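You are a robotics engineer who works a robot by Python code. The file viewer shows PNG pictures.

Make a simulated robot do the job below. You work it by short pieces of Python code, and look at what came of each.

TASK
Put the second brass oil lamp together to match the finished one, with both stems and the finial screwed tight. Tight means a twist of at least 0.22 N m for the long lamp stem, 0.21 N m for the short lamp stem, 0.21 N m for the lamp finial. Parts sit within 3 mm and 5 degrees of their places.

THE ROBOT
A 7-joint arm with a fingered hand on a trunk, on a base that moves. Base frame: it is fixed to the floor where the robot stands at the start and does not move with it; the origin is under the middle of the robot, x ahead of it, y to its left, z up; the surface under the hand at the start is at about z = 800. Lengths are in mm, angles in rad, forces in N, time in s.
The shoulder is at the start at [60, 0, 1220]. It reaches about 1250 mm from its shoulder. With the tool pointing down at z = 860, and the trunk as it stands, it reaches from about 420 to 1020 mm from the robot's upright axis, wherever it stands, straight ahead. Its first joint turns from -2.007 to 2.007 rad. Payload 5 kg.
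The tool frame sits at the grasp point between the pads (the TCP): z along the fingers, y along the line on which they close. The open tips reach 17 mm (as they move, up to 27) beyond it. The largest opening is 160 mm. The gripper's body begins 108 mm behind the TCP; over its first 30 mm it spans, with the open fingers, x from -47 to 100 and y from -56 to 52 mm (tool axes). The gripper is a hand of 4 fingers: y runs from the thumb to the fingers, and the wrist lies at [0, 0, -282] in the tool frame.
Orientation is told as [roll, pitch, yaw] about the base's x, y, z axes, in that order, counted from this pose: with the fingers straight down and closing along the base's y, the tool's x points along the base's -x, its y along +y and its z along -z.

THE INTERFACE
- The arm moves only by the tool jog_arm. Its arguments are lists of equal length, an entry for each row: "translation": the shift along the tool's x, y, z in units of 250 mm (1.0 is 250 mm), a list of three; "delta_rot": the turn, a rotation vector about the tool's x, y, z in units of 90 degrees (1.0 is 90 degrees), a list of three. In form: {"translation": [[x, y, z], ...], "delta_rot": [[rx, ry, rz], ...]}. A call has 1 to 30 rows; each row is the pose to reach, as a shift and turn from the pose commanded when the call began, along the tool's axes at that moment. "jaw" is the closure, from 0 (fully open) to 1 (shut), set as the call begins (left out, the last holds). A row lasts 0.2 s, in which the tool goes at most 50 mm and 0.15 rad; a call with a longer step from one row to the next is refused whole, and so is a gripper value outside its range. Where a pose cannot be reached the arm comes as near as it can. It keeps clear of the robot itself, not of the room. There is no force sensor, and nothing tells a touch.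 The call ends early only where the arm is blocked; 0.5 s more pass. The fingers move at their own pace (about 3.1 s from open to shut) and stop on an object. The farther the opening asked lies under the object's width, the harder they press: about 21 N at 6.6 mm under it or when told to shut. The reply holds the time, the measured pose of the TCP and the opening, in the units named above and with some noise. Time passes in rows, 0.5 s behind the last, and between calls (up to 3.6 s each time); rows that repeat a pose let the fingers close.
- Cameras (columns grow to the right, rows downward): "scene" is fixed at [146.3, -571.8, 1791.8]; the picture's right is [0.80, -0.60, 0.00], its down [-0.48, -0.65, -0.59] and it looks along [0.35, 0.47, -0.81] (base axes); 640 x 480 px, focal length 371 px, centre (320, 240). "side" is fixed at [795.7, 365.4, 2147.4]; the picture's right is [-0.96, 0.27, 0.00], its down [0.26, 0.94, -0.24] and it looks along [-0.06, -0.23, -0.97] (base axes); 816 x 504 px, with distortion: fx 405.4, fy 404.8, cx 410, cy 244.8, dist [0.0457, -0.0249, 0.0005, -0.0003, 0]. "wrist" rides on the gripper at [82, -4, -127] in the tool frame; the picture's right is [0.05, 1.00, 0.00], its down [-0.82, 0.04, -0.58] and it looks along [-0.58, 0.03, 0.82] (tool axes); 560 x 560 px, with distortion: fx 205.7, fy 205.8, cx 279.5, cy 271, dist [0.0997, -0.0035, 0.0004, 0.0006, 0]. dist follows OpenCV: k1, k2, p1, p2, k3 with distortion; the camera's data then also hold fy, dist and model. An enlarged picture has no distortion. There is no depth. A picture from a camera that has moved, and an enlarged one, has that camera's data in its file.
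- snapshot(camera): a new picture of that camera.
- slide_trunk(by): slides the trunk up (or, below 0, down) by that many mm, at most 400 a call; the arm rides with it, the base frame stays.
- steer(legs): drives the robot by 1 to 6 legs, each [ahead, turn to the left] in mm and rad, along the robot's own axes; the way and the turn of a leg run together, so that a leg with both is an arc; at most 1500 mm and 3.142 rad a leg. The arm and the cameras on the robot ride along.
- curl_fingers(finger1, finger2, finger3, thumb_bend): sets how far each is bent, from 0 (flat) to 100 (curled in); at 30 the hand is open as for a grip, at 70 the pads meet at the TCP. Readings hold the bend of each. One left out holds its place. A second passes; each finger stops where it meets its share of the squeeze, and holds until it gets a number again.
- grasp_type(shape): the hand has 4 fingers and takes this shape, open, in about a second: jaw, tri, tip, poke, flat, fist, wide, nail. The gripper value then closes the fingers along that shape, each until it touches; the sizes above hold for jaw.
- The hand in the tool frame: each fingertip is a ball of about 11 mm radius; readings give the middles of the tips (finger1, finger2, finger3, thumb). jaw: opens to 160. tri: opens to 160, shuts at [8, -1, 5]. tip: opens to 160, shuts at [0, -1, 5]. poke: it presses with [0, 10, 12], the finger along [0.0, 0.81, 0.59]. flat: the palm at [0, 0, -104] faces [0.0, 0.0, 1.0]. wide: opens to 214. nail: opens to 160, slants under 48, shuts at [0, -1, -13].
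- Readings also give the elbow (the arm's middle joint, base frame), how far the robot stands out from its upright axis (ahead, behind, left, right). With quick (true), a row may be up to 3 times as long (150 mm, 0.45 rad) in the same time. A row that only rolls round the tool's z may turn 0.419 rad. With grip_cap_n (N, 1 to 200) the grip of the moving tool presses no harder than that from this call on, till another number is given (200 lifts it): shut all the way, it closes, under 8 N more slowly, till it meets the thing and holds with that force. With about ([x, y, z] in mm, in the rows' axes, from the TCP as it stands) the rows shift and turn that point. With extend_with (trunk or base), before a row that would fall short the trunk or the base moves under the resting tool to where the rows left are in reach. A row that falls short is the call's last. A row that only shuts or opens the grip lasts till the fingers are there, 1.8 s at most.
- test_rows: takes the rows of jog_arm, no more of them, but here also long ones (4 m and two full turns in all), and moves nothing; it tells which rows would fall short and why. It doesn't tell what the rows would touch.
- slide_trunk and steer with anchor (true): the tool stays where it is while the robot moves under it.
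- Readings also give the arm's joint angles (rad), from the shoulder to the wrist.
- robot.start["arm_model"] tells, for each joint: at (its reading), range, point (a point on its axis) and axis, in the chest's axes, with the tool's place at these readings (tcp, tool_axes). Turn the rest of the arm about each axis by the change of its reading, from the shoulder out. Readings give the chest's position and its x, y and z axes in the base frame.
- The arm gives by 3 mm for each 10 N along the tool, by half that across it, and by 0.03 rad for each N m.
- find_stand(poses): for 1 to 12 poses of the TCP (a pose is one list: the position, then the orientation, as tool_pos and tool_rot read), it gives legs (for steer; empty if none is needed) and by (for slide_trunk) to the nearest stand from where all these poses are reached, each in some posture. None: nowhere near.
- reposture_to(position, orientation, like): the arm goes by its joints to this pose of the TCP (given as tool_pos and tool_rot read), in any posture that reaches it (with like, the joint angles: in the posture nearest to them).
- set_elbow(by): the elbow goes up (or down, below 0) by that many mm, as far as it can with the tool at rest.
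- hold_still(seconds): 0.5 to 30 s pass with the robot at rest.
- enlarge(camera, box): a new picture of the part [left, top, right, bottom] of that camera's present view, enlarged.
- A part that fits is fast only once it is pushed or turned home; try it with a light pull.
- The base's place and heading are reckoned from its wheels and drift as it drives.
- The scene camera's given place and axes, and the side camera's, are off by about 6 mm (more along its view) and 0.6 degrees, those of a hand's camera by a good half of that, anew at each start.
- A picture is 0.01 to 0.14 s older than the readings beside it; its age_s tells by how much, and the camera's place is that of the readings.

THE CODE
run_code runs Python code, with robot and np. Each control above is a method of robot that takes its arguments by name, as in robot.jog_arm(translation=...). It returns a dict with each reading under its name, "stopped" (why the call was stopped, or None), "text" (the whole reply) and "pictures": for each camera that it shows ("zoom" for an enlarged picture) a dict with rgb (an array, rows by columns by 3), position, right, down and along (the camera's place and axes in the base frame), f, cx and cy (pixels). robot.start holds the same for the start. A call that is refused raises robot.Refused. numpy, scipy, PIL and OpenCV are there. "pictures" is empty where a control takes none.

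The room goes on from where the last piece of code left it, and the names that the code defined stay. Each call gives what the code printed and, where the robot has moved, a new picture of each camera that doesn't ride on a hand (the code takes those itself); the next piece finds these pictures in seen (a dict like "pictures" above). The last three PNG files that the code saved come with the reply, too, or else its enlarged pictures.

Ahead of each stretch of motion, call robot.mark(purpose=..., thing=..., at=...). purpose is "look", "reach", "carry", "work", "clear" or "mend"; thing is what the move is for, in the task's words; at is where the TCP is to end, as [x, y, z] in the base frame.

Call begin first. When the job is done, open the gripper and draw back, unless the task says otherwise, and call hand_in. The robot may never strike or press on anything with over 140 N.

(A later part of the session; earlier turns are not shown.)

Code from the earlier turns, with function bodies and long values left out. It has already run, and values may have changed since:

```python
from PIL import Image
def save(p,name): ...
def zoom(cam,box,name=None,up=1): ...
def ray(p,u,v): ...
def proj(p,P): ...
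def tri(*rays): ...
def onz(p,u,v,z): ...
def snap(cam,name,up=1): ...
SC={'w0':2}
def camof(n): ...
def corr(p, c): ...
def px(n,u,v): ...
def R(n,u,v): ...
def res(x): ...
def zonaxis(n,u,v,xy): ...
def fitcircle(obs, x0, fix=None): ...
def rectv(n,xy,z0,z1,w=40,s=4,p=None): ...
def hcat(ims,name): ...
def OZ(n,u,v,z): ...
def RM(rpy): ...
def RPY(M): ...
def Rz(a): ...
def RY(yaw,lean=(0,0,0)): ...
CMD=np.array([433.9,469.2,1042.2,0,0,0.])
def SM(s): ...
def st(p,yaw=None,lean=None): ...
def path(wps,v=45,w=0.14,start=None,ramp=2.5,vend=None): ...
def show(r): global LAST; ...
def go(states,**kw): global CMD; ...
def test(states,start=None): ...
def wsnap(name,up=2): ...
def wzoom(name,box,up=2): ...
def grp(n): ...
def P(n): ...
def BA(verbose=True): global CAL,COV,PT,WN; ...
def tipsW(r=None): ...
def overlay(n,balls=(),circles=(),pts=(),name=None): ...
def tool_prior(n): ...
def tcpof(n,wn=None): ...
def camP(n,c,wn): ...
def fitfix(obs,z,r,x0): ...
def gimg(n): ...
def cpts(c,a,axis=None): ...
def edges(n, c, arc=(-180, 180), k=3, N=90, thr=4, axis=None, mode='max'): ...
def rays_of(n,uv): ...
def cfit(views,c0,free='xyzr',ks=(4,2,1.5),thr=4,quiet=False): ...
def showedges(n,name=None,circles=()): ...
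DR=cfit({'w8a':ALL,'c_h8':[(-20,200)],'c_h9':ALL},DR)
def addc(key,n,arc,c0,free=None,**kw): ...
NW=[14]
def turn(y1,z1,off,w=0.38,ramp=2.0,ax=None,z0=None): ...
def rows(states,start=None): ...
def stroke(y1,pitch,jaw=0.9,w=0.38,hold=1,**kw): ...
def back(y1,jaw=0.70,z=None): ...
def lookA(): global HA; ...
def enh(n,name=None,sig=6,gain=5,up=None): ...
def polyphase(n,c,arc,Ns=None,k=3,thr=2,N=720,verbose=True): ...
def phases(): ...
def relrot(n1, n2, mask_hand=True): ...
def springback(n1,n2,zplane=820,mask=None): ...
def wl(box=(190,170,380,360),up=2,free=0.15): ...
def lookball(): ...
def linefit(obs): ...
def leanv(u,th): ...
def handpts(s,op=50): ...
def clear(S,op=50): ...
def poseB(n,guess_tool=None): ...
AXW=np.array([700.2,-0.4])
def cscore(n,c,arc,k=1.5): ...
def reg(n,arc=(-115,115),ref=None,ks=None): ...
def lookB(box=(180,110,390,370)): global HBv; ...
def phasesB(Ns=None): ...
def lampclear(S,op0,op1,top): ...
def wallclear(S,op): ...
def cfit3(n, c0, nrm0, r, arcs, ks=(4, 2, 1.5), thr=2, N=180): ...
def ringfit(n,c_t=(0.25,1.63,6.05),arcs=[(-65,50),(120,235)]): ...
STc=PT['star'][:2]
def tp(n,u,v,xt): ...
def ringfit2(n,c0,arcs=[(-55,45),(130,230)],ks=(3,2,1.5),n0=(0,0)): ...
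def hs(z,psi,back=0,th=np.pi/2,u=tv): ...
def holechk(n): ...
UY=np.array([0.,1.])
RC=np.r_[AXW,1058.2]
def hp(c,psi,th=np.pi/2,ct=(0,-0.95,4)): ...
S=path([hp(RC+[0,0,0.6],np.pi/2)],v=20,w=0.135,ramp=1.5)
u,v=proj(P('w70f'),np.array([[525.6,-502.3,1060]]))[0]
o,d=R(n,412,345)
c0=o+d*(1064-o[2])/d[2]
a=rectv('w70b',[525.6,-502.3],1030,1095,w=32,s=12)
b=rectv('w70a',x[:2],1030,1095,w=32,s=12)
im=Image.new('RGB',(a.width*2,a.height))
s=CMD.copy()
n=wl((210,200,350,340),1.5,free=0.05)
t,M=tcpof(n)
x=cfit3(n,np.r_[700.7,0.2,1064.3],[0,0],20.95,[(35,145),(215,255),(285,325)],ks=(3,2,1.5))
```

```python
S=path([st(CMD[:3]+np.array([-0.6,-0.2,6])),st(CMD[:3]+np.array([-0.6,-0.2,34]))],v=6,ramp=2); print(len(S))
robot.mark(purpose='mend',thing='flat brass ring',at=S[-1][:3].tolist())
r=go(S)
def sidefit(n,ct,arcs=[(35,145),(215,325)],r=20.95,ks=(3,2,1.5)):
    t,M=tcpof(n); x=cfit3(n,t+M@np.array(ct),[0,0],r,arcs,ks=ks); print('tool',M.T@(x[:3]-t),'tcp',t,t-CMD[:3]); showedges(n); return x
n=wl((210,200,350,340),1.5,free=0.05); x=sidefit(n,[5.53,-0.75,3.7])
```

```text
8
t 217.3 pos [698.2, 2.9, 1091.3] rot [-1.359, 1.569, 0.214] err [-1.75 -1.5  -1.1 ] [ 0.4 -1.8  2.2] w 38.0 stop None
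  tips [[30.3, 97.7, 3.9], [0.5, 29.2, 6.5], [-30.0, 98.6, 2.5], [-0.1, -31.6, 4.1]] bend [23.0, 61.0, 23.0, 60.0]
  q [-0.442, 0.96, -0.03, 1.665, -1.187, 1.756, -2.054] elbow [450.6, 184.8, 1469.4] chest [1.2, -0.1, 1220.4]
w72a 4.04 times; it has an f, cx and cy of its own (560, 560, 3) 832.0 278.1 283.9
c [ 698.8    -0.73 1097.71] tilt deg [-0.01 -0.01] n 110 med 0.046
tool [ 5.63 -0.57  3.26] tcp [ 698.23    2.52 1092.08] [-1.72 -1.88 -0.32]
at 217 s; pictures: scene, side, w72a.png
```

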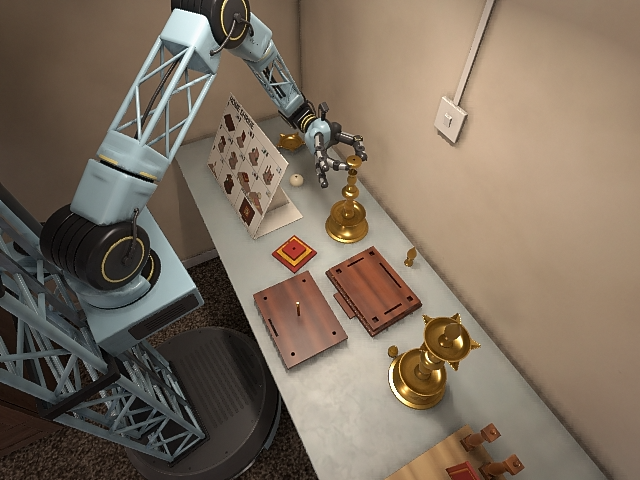

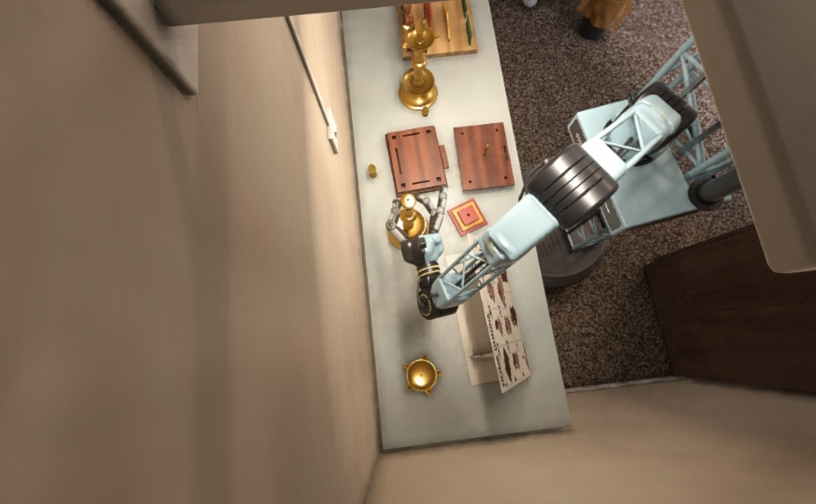

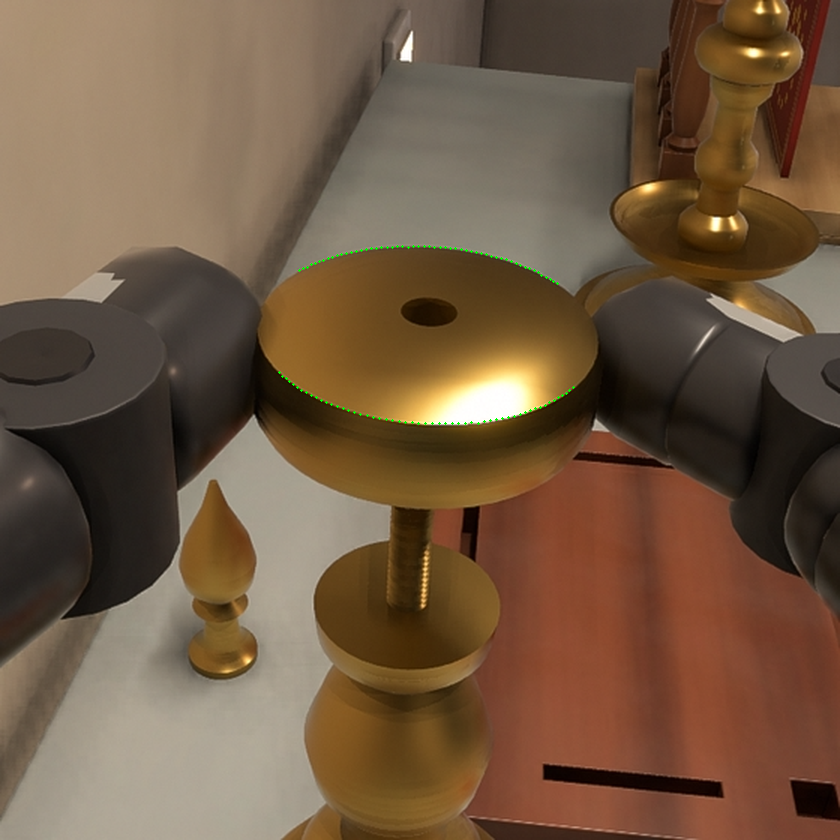

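```python
ct=(-0.3,-0.6,3.3)
W=[hp([703,22,1108],1.25,ct=ct),hp([714,62,1120],0.65,ct=ct),hp([716,70,1122],0.0,ct=ct),hp([712,60,1120],-0.65,ct=ct),hp([702,18,1106],-1.3,ct=ct),hp([AXW[0]+1.0,AXW[1]+0.6,1093.2],-np.pi/2,ct=ct)]
S=path(W,v=16,w=0.24,ramp=3); print(len(S))
def lampd(q):
    r=np.linalg.norm(q[:2]-AXW); return min(np.hypot(max(r-rr,0),max(q[2]-z1,z0-q[2],0)) for rr,z0,z1 in [(3,1050,1078.5),(15,800,1052.5),(28,950,1000),(58,800,876)])
best=[]
for s in S:
    M=SM(s); pts=[([x,98,4],14) for x in (30,-30)]+[([x,124,-15],12) for x in (30,-30)]+[([x,85,-35],15) for x in (30,-30)]+[([0,29,6],14),([0,-32,4],15),([0,50,-15],14),([0,-55,-12],16),([0,-75,-58],17),([0,-0.6,25],3)]
    best.append(round(min(lampd(s[:3]+M@np.array(p,float))-r for p,r in pts)))
print(best); clear(S,40); test(S)
```

```text
17
[16, 18, 22, 29, 36, 29, 29, 38, 32, 31, 36, 46, 35, 25, 20, 18, 16]
{'wall': (34.7, 'f3', 14), 'left': (270.6, 'wrist', 8), 'table': (181.9, 'f1', 9), 'cardtop': (47.1, 'cam', 9)}
17 every row is in reach
fingertips at the last pose, as now bent (base frame): [[799.0, -1.0, 1062.0], [730.0, -3.0, 1092.0], [800.0, 0.0, 1122.0], [669.0, -1.0, 1092.0]]
at 217 s; pictures: scene, side
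```

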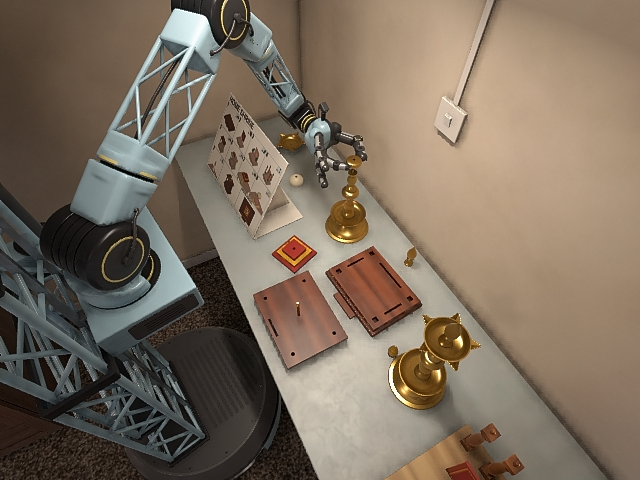

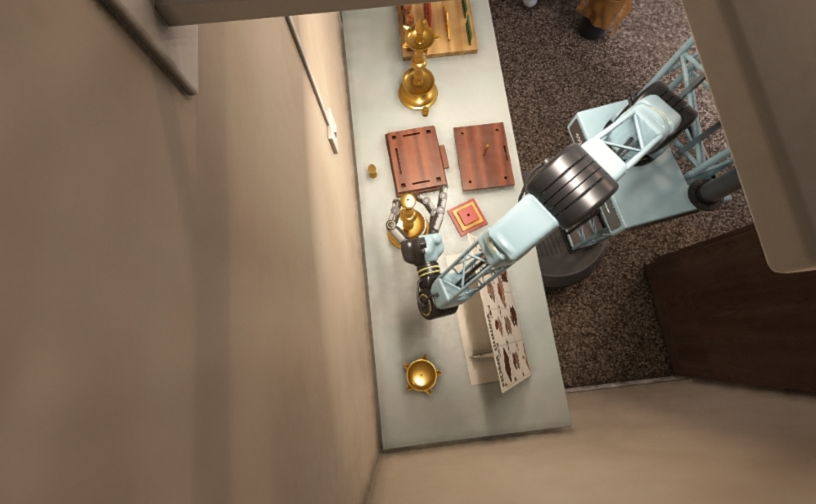

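```python
robot.mark(purpose='mend',thing='flat brass ring',at=S[-1][:3].tolist())
r=go(S)
n=wl((210,200,350,340),1.5,free=0.05)
zoom('scene',[328,145,381,185],'c_n9',1.5)
zoom('side',[390,188,430,228],'s_n9',1.2); SC['s_n9']=1.2
```

```text
Traceback (most recent call last):
  File "code116", line 3, in <module>
    r=go(S)
  File "code12", line 46, in go
    r=robot.jog_arm(**rows(states),**kw); CMD=np.array(states[-1]); show(r)
Refused: row 3 steps farther than a row can; nothing moved
at 217 s; pictures: scene, side
```

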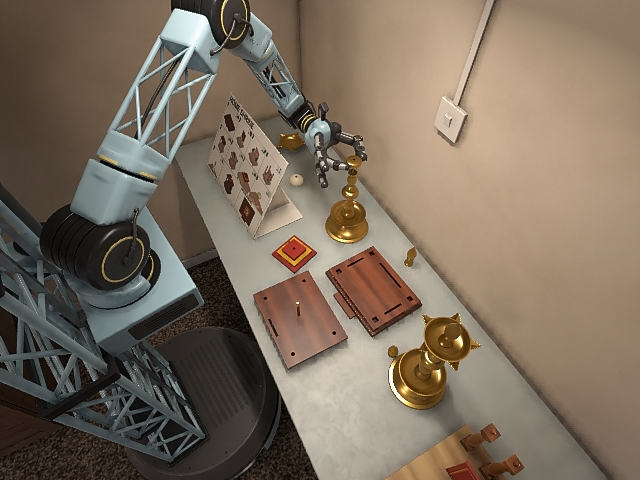

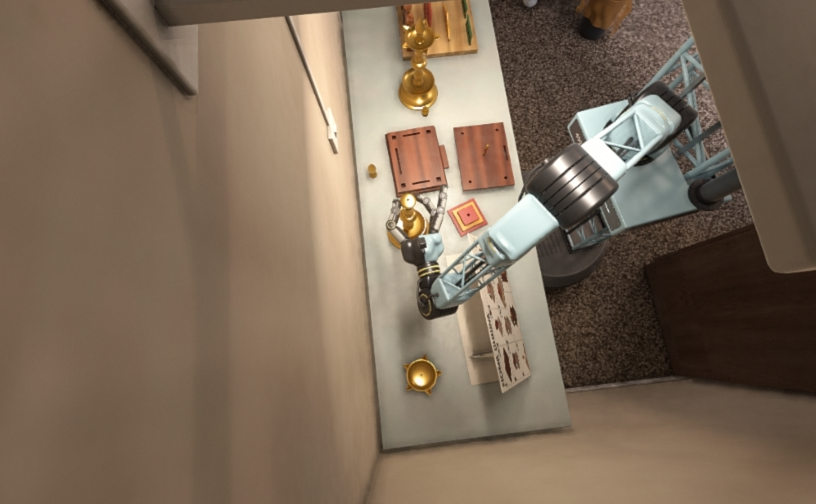

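```python
S=path(W,v=16,w=0.143,ramp=2.5); print(len(S))
robot.mark(purpose='mend',thing='flat brass ring',at=S[-1][:3].tolist())
r=go(S)
n=wl((210,200,350,340),1.5,free=0.05)
zoom('scene',[328,145,381,185],'c_n9',1.5)
zoom('side',[390,188,430,228],'s_n9',1.2); SC['s_n9']=1.2
```

```text
24
t 222.4 pos [700.7, 3.1, 1092.6] rot [-0.937, -1.566, -0.633] err [-1.1 -0.4 -0.3] [2.8 3.9 0.8] w 38.2 stop None
  tips [[29.6, 95.9, 4.2], [0.5, 29.2, 6.5], [-30.0, 98.6, 2.5], [-0.1, -31.6, 4.1]] bend [26.0, 61.0, 23.0, 60.0]
  q [-0.745, 1.025, -0.461, 1.662, -0.955, 1.506, 0.942] elbow [402.8, 289.7, 1448.1] chest [1.1, -0.2, 1220.0]
w73a 4.04 times; it has an f, cx and cy of its own (560, 560, 3) 832.0 278.1 283.9
c_n9 12.00 times; it has an f, cx and cy of its own (480, 640, 3) 4452.1 -94.0 1140.0
s_n9 12.60 times; it has an f, cx and cy of its own (504, 816, 3) 5107.2 407.9 715.8
at 222 s; pictures: scene, side, w73a.png, c_n9.png, s_n9.png
```

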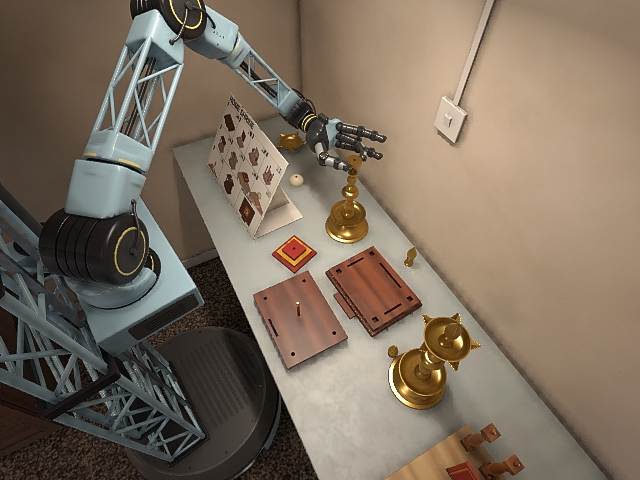

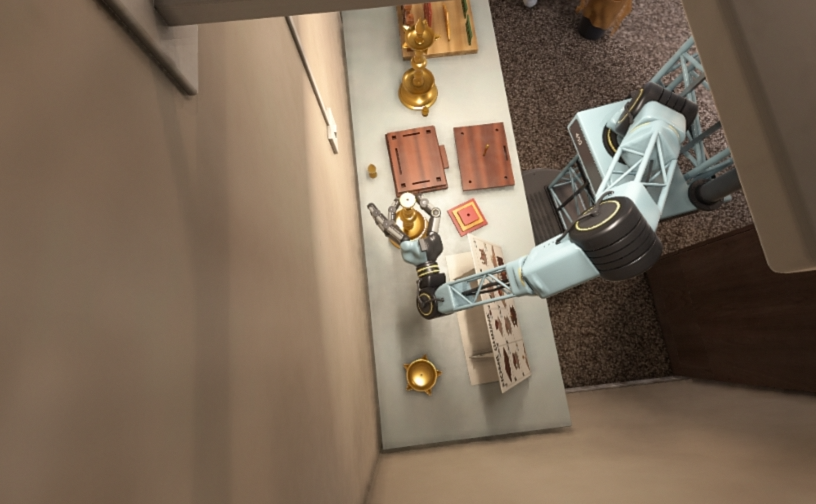

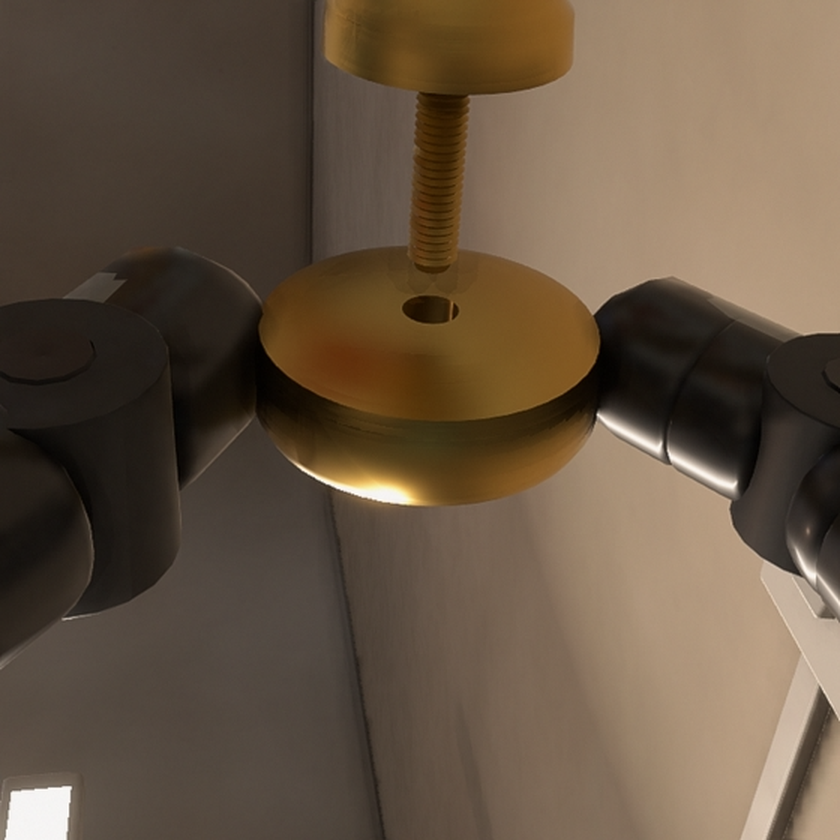

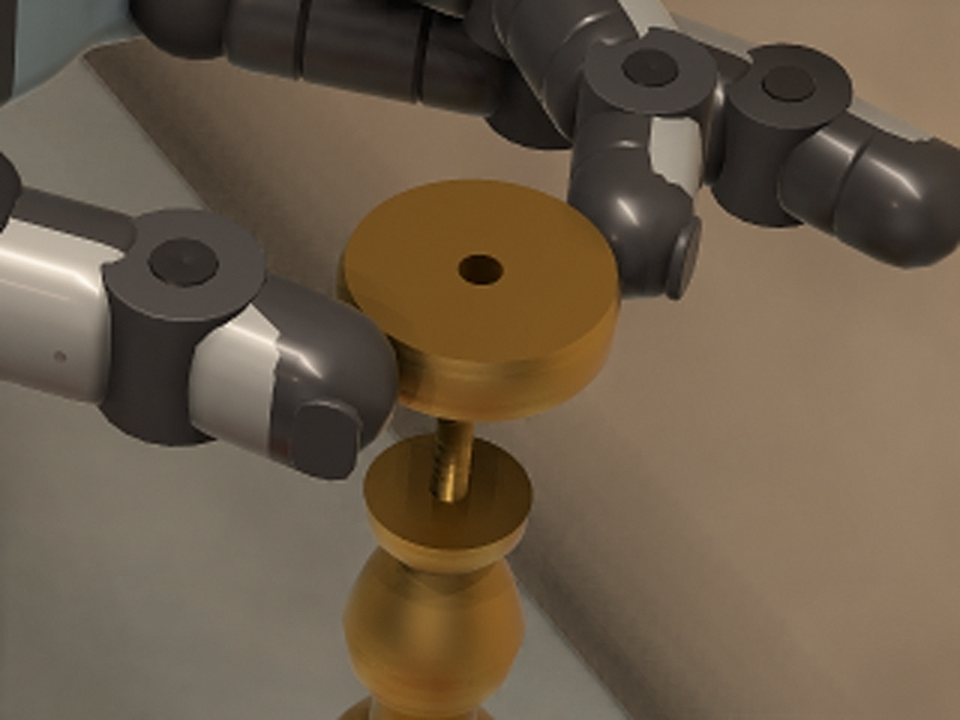

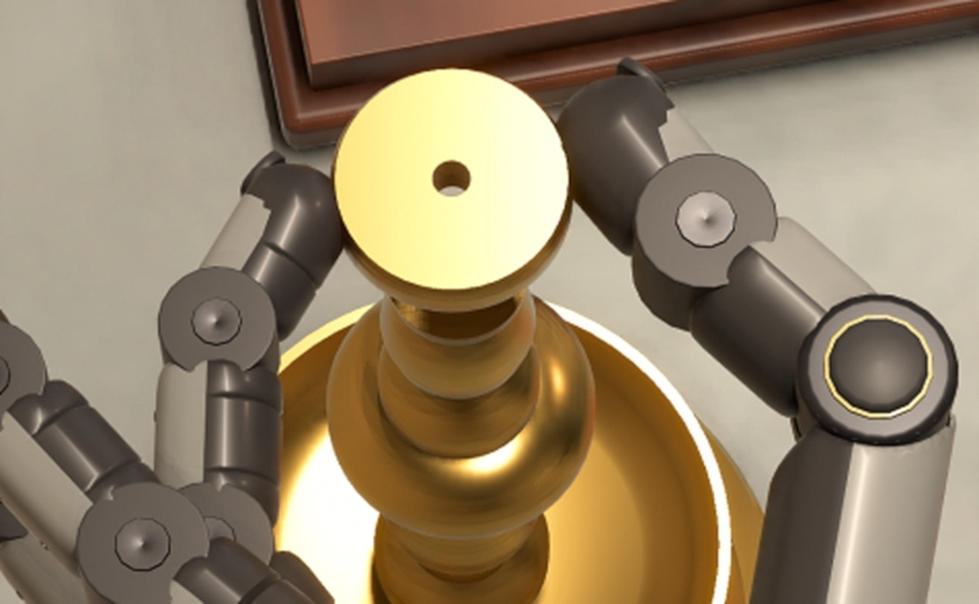

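```python
Xh,e=tri(R('c_n9',481,269),R('s_n9',451.5,178)); print('top hole',Xh,e)
flc=cfit({'c_n9':(-60,360-130)},np.r_[AXW,1052.3,13.52],'xy',ks=(3,2,1.5),thr=2)
n='w73a'; t,M=tcpof(n); x=sidefit(n,[5.63,-0.57,3.3])
print('stud tip',tri(R(n,433,259),R('c_r4',819.5,408)))
print('low hole',tri(R(n,430.5,309.5),(np.r_[Xh[:2],1200],np.array([0,0,-1.]))))
for nm in ['c_n9','s_n9']: print(nm,[OZ(nm,*{'c_n9':(481,269),'s_n9':(451.5,178)}[nm],z) for z in (1098,1099)])
```

```text
top hole [ 700.48   -2.15 1100.19] [0.05268125210966173, 0.05268125210966336]
  circle [ 700.72    0.14 1052.3    13.52] n 68 med 0.21
c [ 700.64   -0.85 1086.37] tilt deg [-0.25  0.31] n 107 med 0.051
tool [ 5.78 -0.41  3.52] tcp [ 701.06    2.66 1092.15] [-0.74 -0.84 -0.75]
stud tip (array([ 700.83,    0.59, 1077.3 ]), [0.5891442217590537, 0.5891442217589445])
low hole (array([ 700.62,   -2.14, 1085.14]), [0.13283664690745942, 0.13283664690736338])
c_n9 [array([ 702.27,   -0.38, 1098.  ]), array([ 701.47,   -1.2 , 1099.  ])]
s_n9 [array([ 700.24,   -2.89, 1098.  ]), array([ 700.33,   -2.53, 1099.  ])]
at 222 s; pictures: w73a.png
```

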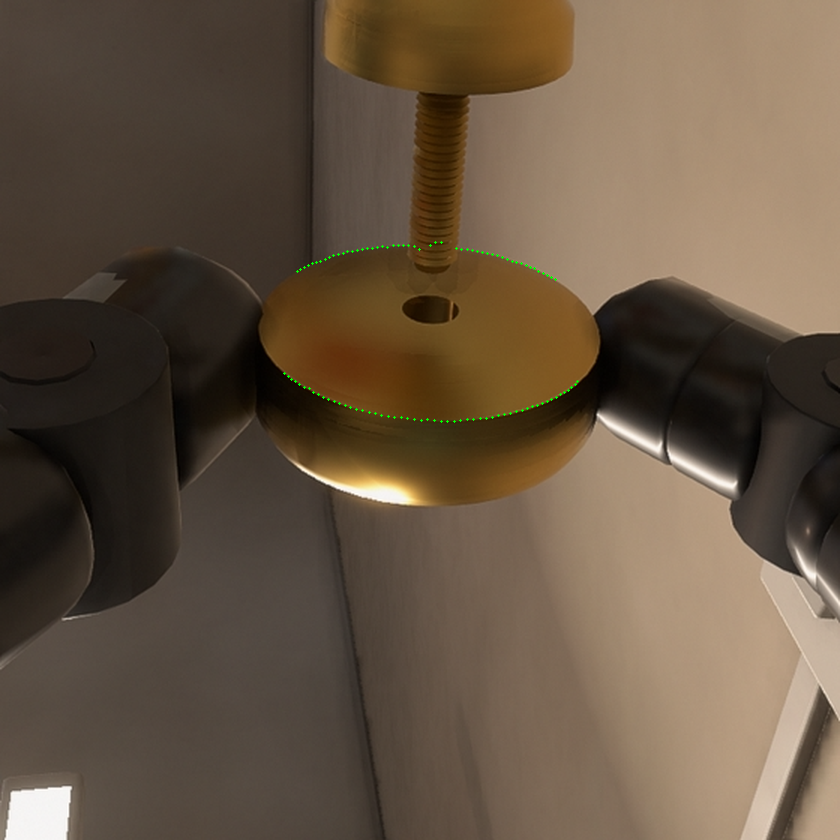

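```python
n='w73a'
f1=cfit({n:(5,175)},np.r_[700.7,0,1052.0,13.52],'xyz',ks=(5,3,2,1.5),thr=2); showedges(n)
f2=cfit({'w72a':(0,360)},np.r_[700.2,0,1052.3,13.52],'xyz',ks=(6,4,2,1.5),thr=2); showedges('w72a')
# side camera against the lamp itself
d2=cfit({'s_n9':(170,330)},DR,'xy',ks=(6,3,1.5),thr=2); showedges('s_n9')
print(cfit({'s_n9':(0,360)},np.r_[700.3,-2.5,1099,21.03],'xy',ks=(4,2,1.5),thr=2,quiet=True),cfit({'c_n9':(-100,130)},np.r_[701.4,-1.2,1099,21.03],'xy',ks=(3,2,1.5),thr=2,quiet=True))
```

```text
circle [ 700.4    -4.59 1053.51   13.52] n 39 med 0.4
  circle [ 699.33   -1.44 1050.85   13.52] n 90 med 0.07
  circle [699.73  -0.77 874.8   57.97] n 18 med 0.36
[ 700.42   -2.48 1099.     21.03] [ 701.44   -1.1  1099.     21.03]
at 222 s; pictures: w73a.png, w72a.png, s_n9.png
```

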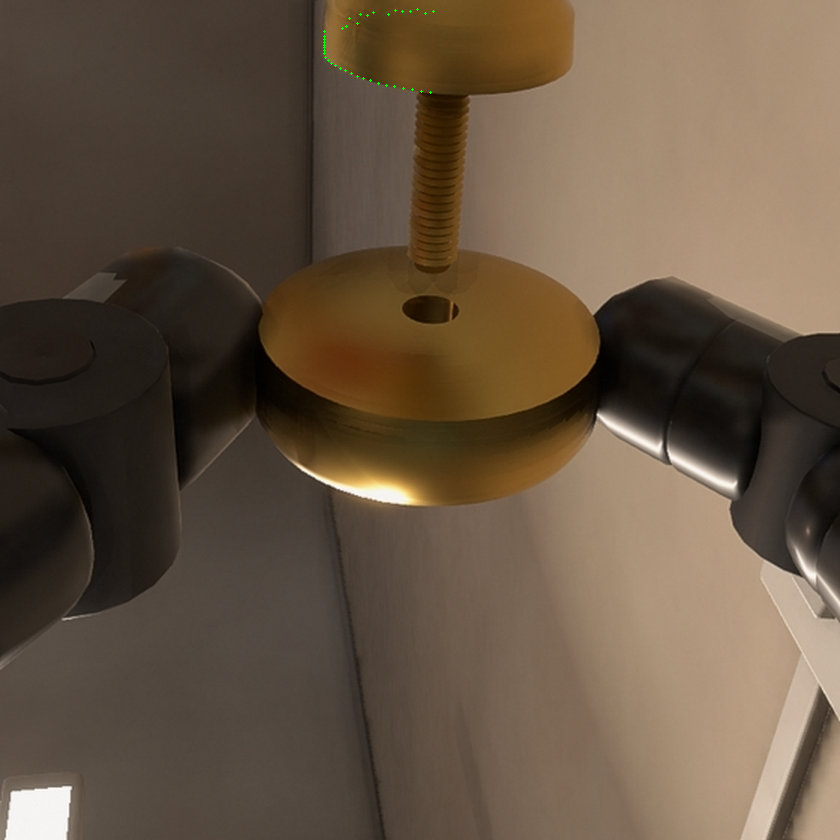

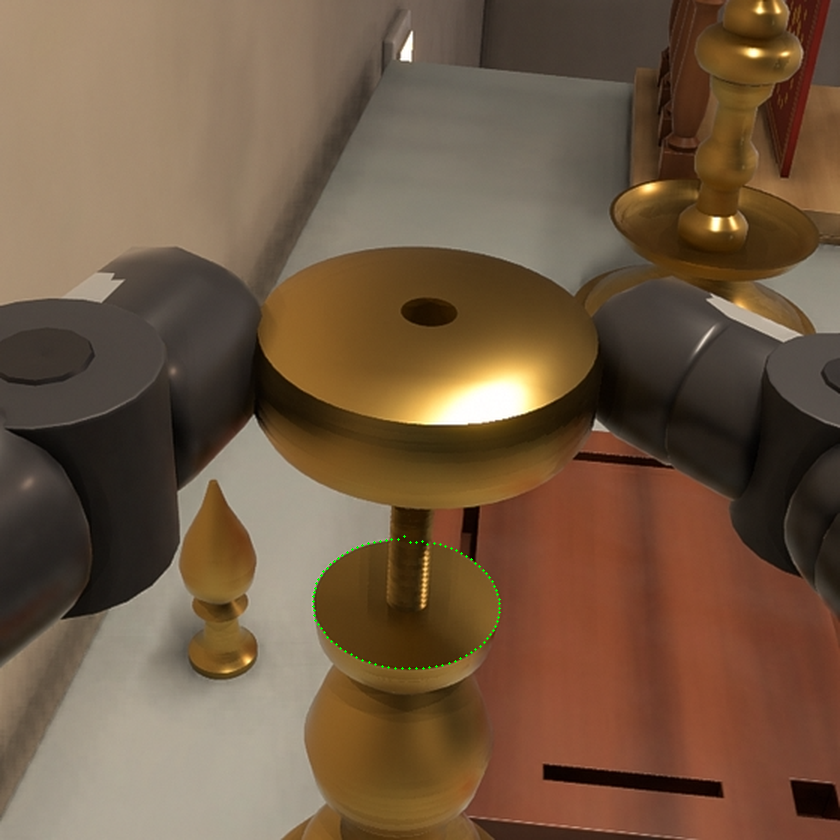

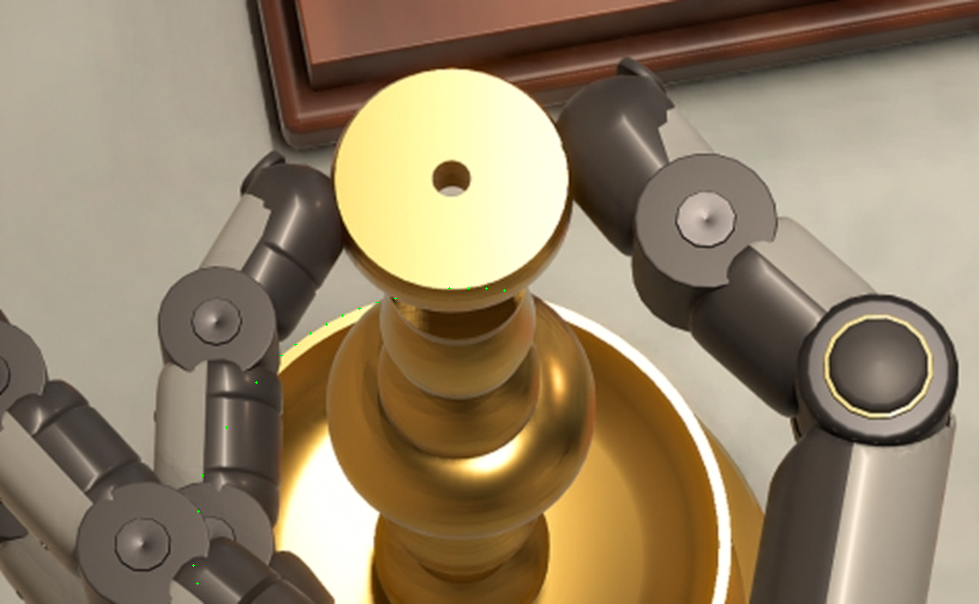

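```python
n='w73a'
f1=cfit({n:(-80,80)},np.r_[700.7,0,1052.0,13.52],'xyz',ks=(5,3,2,1.5),thr=2); showedges(n)
f3=cfit({'s_n9':(-50,50)},np.r_[AXW,1052.6,13.52],'xy',ks=(3,2,1.5),thr=2); showedges('s_n9')
# silhouette width of the flange in the wrist view gives its distance
o,d1=R(n,324.5,45); o,d2=R(n,574,45); ang=np.arccos(d1@d2); dm=(d1+d2)/np.linalg.norm(d1+d2); print(o+dm*13.52/np.sin(ang/2))
```

```text
circle [ 700.46   -0.6  1052.06   13.52] n 40 med 0.11
  circle [ 700.06   -0.89 1052.6    13.52] n 25 med 0.07
[ 700.81   -3.04 1052.49]
at 222 s; pictures: w73a.png, s_n9.png
```

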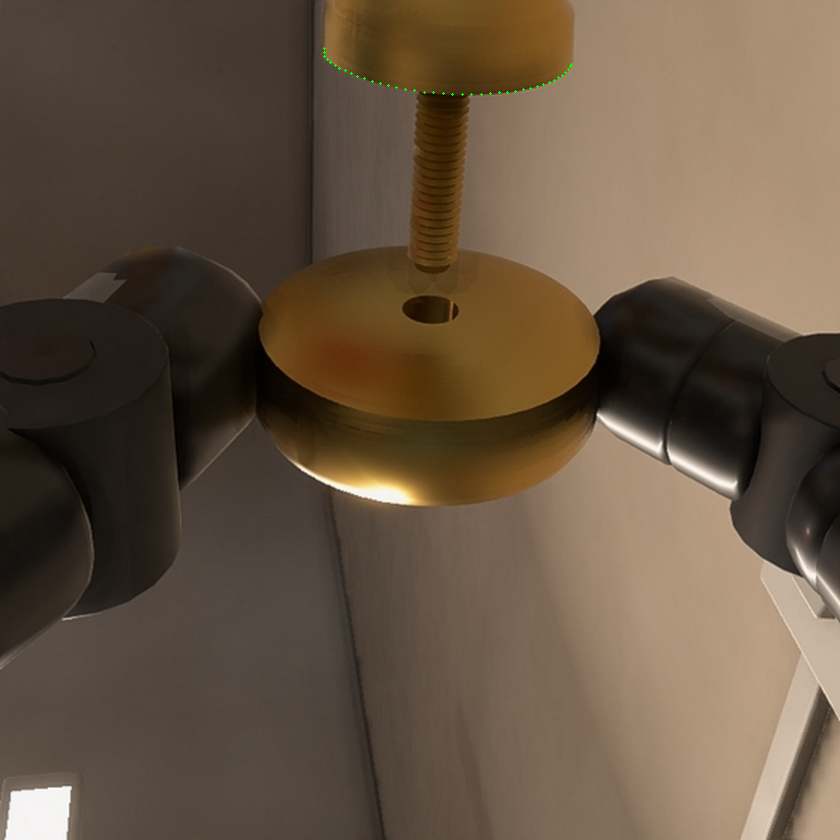

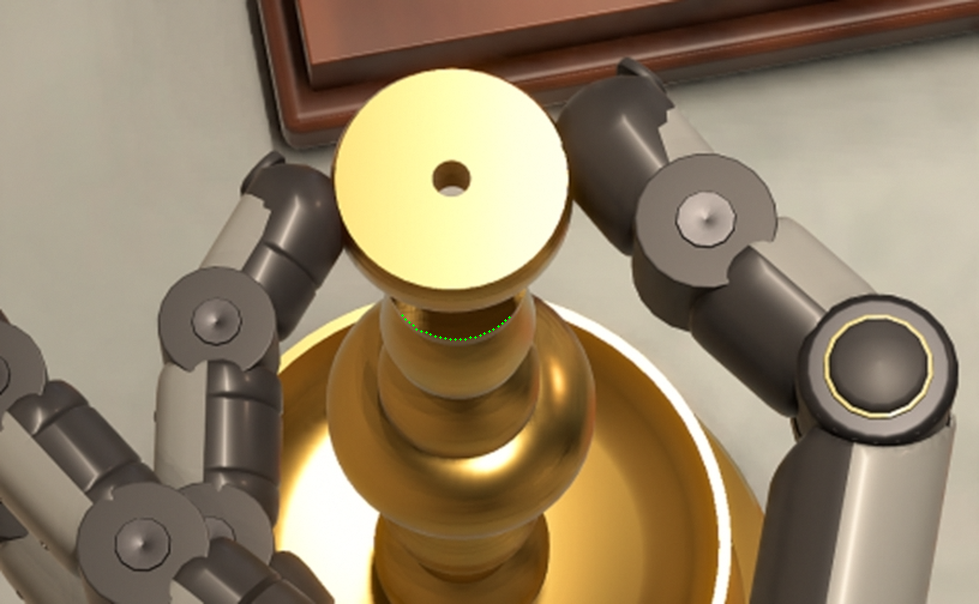

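```python
p0=CMD[:3]+np.array([-0.3,1.25,0])
S=path([st(p0+[0,0,-3]),st(p0+[0,0,-12])],v=3.5,ramp=1.5); print(len(S))
robot.mark(purpose='carry',thing='flat brass ring',at=(p0+[0,0,-32]).tolist())
r=go(S)
n=wl((210,200,350,340),1.5,free=0.05); x=sidefit(n,[5.7,-0.45,3.5],arcs=[(35,145),(215,255),(285,325)])
zoom('scene',[328,145,381,185],'c_n10',1.5)
zoom('side',[390,188,430,228],'s_n10',1.2); SC['s_n10']=1.2
```

```text
5
t 223.6 pos [699.6, 4.5, 1080.3] rot [-1.075, -1.565, -0.494] err [-1.9  -0.25 -0.6 ] [2.8 5.1 1.8] w 38.2 stop None
  tips [[30.1, 95.5, 4.0], [0.5, 29.2, 6.5], [-30.0, 98.6, 2.5], [-0.1, -31.6, 4.1]] bend [27.0, 61.0, 23.0, 60.0]
  q [-0.744, 1.044, -0.456, 1.651, -0.948, 1.503, 0.949] elbow [407.4, 288.6, 1438.2] chest [1.2, -0.0, 1220.0]
w74a 4.04 times; it has an f, cx and cy of its own (560, 560, 3) 832.0 278.1 283.9
c [ 699.7     0.69 1074.33] tilt deg [-0.17  0.36] n 95 med 0.053
tool [ 5.81 -0.42  3.48] tcp [ 700.14    4.15 1080.14] [-1.36 -0.6  -0.76]
c_n10 12.00 times; it has an f, cx and cy of its own (480, 640, 3) 4452.1 -94.0 1140.0
s_n10 12.60 times; it has an f, cx and cy of its own (504, 816, 3) 5107.2 407.9 715.8
at 224 s; pictures: scene, side, w74a.png, c_n10.png, s_n10.png
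```

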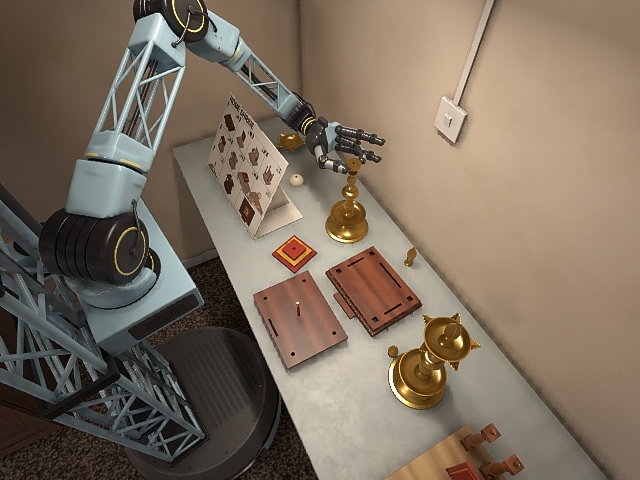

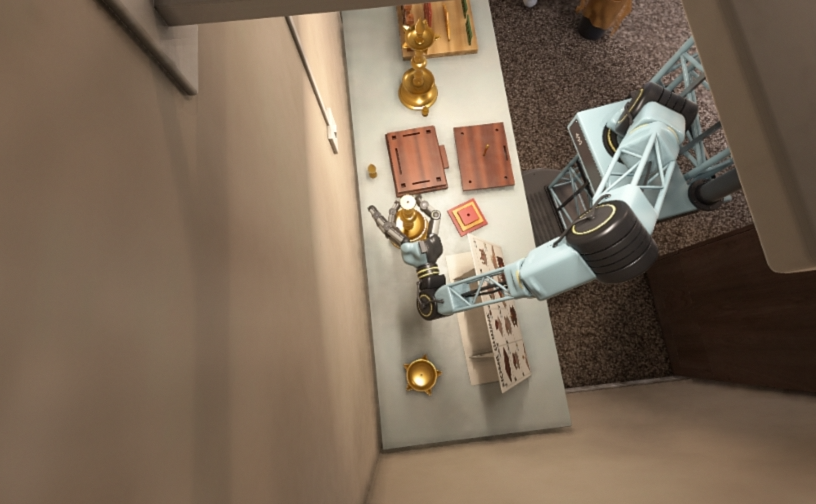

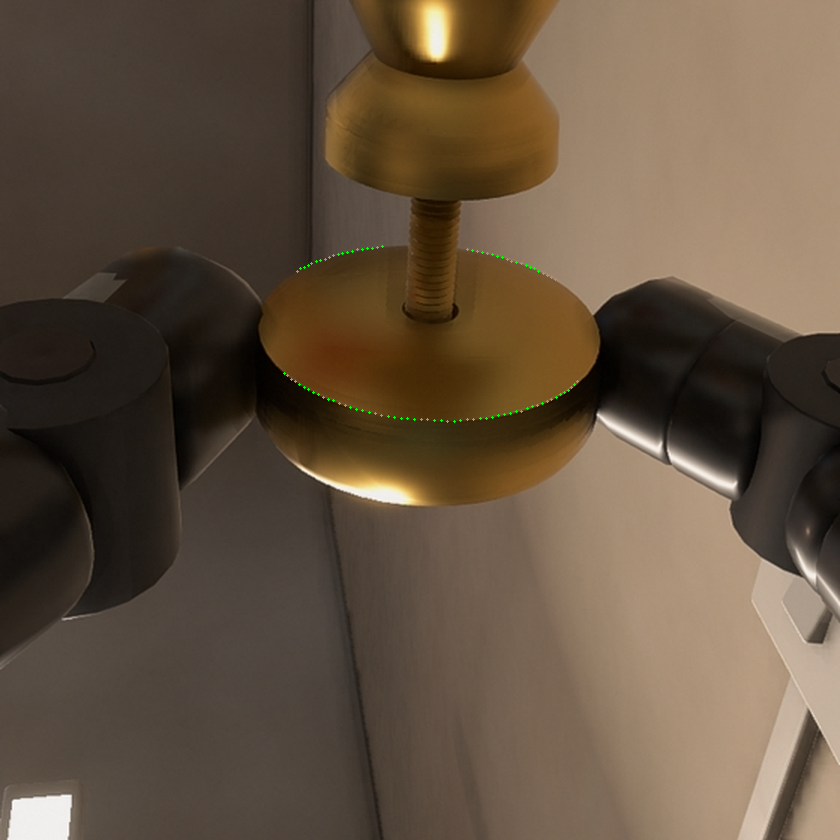

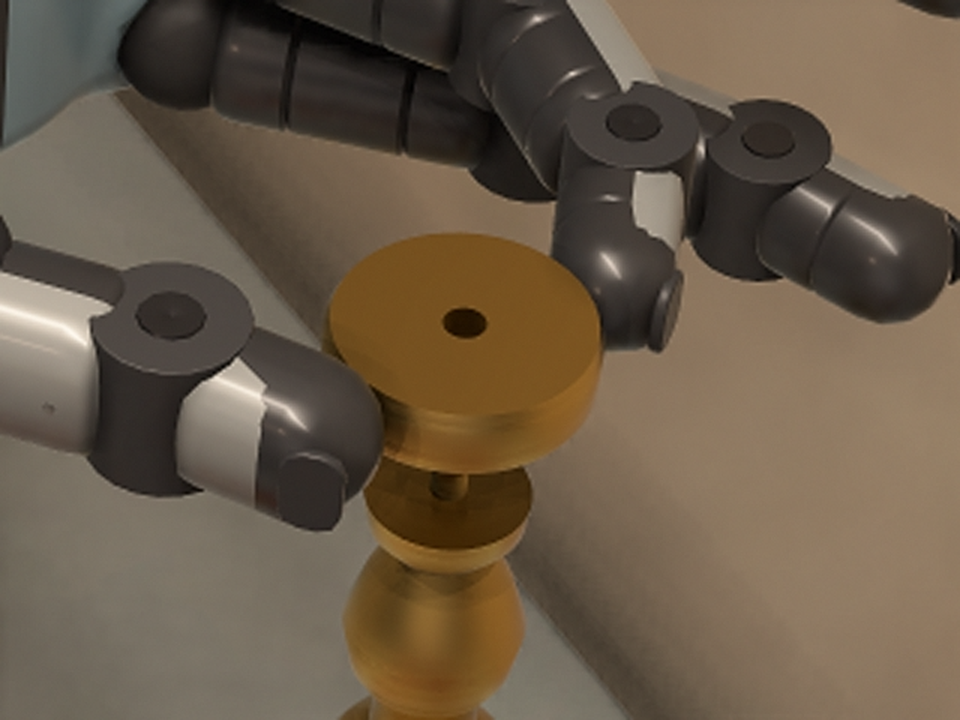

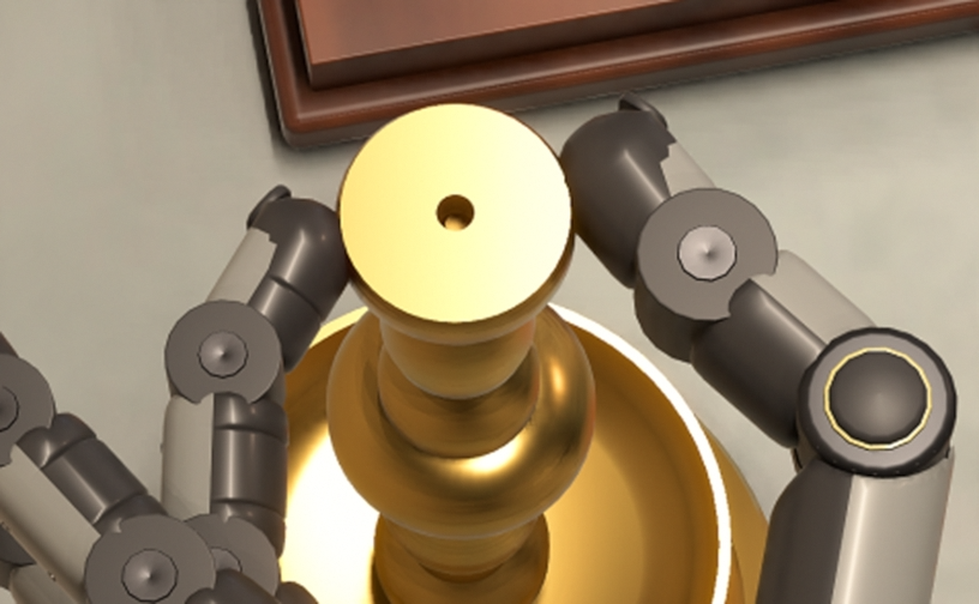

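```python
S=path([st(CMD[:3]+np.array([0.3,-0.1,-19.6]))],v=5.5,ramp=1.5); print(len(S))
robot.mark(purpose='carry',thing='flat brass ring',at=S[-1][:3].tolist())
r=go(S)
n=wl((210,200,350,340),1.5,free=0.05); x=sidefit(n,[5.7,-0.45,3.5],arcs=[(35,145)])
def azs(n,pts,z,c):
    X=np.array([OZ(n,u,v,z)[:2] for u,v in pts]); a=np.degrees(np.arctan2(X[:,1]-c[1],X[:,0]-c[0]))
    cc=X.mean(0) if len(X)==5 else c
    a=np.degrees(np.arctan2(X[:,1]-cc[1],X[:,0]-cc[0])); print(n,cc,np.round(a,1),np.round(a%72,1),np.round(np.linalg.norm(X-cc,axis=1),1))
azs('s_ref2',[(639,52),(816,247),(647,459),(363,377),(365,128)],1087,(525.6,-502.3))
azs('s_r4',[(514,384),(612,494),(545,627),(401,597),(385,444)],820.5,STc)
```

```text
5
t 224.9 pos [700.2, 5.0, 1059.7] rot [2.263, -1.569, 2.45] err [-1.6   0.35 -1.6 ] [-1.1 -1.4  0.6] w 38.0 stop None
  tips [[30.1, 95.5, 4.0], [0.5, 29.2, 6.5], [-30.0, 98.6, 2.5], [-0.1, -31.6, 4.1]] bend [27.0, 61.0, 23.0, 60.0]
  q [-0.742, 1.08, -0.452, 1.637, -0.937, 1.497, 0.974] elbow [412.0, 297.1, 1420.6] chest [1.1, -0.1, 1220.0]
w75a 4.04 times; it has an f, cx and cy of its own (560, 560, 3) 832.0 278.1 283.9
c [ 699.43    3.97 1051.82] tilt deg [ 1.63 -0.16] n 55 med 0.029
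tool [ 8.55 -0.77  0.47] tcp [ 700.18    4.45 1060.37] [-1.62 -0.2  -0.93]
s_ref2 [ 524.57 -502.76] [-123.1  165.7   92.6   20.5  -51.4] [20.9 21.7 20.6 20.5 20.6] [63.6 64.  64.9 63.9 63.7]
s_r4 [786.19 467.49] [-116.6  171.    99.6   27.5  -45.6] [27.4 27.  27.6 27.5 26.4] [63.7 63.3 64.3 64.1 64.1]
at 225 s; pictures: scene, side, w75a.png
```

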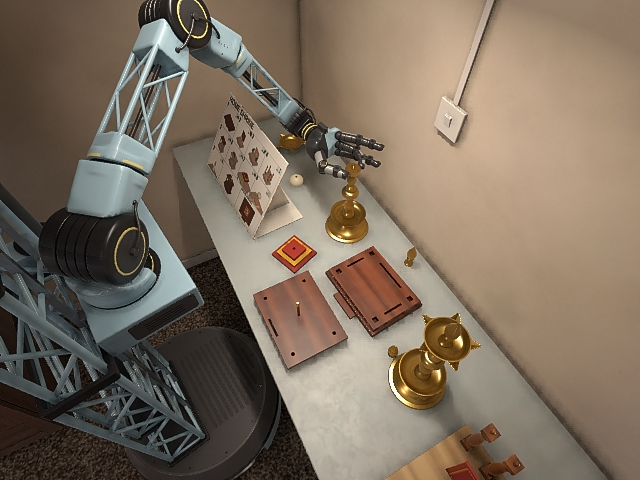

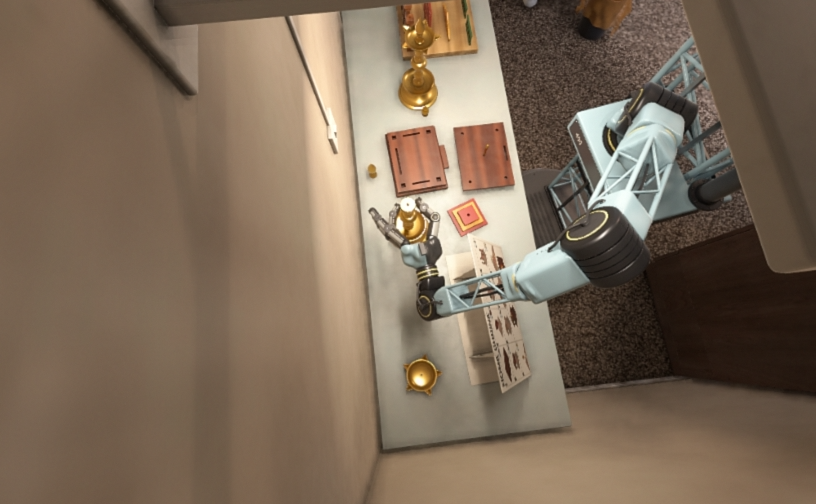

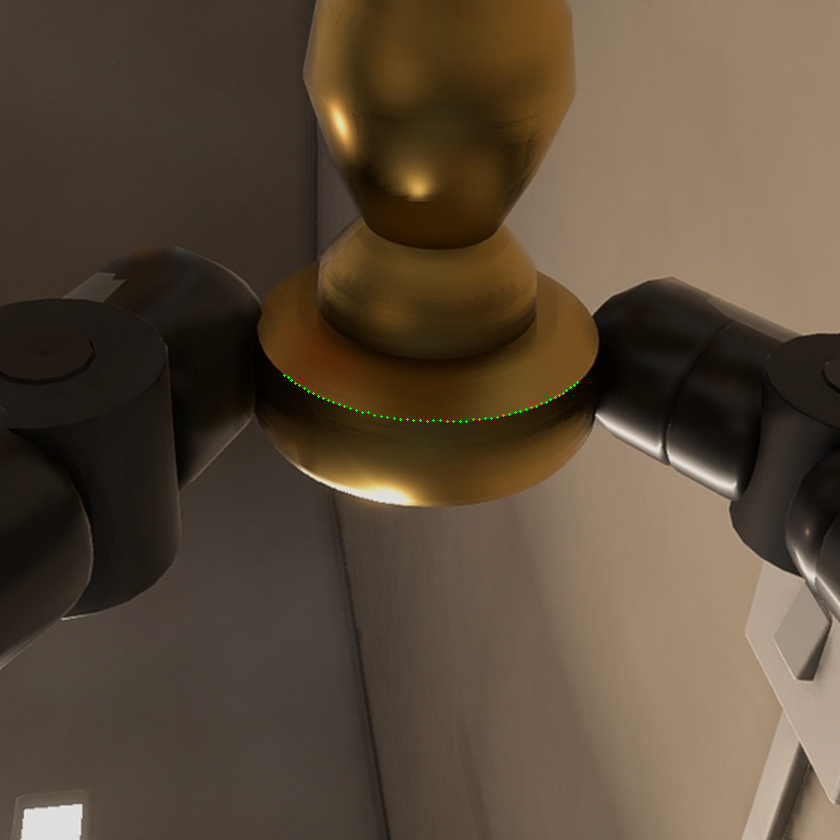

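```python
yS=np.radians(27.2-90); M=RY(yS); STC=np.array([786.0,467.4])
tg=np.r_[STC,0]-M@np.array([0,4,0]); tg[2]=848
W=[np.r_[712,45,1064,-1.55,leanv(UY,1.48)],np.r_[745,170,1045,-1.42,leanv(UY,1.05)],np.r_[776,380,950,-1.2,leanv(UY,0.33)],np.r_[tg[0],tg[1]-4,880,yS-0.005,leanv(UY,0.02)],np.r_[tg,yS,0,0]]
S=path(W,v=42,w=0.135,ramp=3); print(len(S)); clear(S,160); test(S)
best=[]
for s in S[:7]:
    M=SM(s); pts=[([x,91,6],14) for x in (30,0,-30)]+[([0,-93,4],15)]
    best.append(round(min(lampd(s[:3]+M@np.array(p,float))-r for p,r in pts)))
print(best)
robot.mark(purpose='clear',thing='flat brass ring',at=CMD[:3].tolist())
r=robot.grasp_type(shape='jaw'); show(r)
robot.mark(purpose='reach',thing='star-shaped oil bowl',at=[tg[0],tg[1],819])
r=go(S,grip_cap_n=200)
n=wl((150,130,410,390),1.5)
zoom('scene',[328,148,381,188],'c_n11',1.5)
```

```text
16
{'wall': (13.1, 'f3', 7), 'left': (102.1, 'f1', 15), 'table': (31.0, 'thumbt', 15), 'cardtop': (37.9, 'thumbk', 1)}
16 every row is in reach
fingertips at the last pose, as now bent (base frame): [[852.0, 536.0, 844.0], [807.0, 479.0, 841.0], [883.0, 484.0, 844.0], [753.0, 451.0, 843.0]]
[60, 61, 73, 94, 119, 144, 172]
t 225.8 pos [700.3, 5.3, 1060.0] rot [2.22, -1.567, 2.494] err [-1.5   0.65 -1.3 ] [-2.3 -3.   1.6] w 158.9 stop None
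  tips [[30.4, 90.9, 6.4], [0.5, 82.6, 8.9], [-30.0, 91.4, 5.8], [-0.4, -87.1, 5.8]] bend [29.0, 34.0, 30.0, 32.0]
  q [-0.742, 1.079, -0.452, 1.637, -0.937, 1.497, 0.972] elbow [412.0, 297.1, 1420.6] chest [1.0, -0.1, 1220.0]
t 229.4 pos [782.1, 466.9, 848.2] rot [-0.001, -0.005, -1.094] err [-0.34  1.33  0.2 ] [-4.9 -1.4  2.1] w 159.2 stop None
  tips [[30.4, 90.6, 6.0], [-0.3, 89.9, 5.3], [-30.0, 91.4, 5.8], [0.1, -93.0, 3.7]] bend [30.0, 30.0, 30.0, 30.0]
  q [-0.45, 1.162, 0.251, 1.1, -0.298, 0.915, 0.262] elbow [482.0, 216.9, 1381.0] chest [-0.4, 0.5, 1218.2]
w76a 2.23 times; it has an f, cx and cy of its own (560, 560, 3) 459.5 279.2 302.2
c_n11 12.00 times; it has an f, cx and cy of its own (480, 640, 3) 4452.1 -94.0 1104.0
at 229 s; pictures: scene, side, w76a.png, c_n11.png
```

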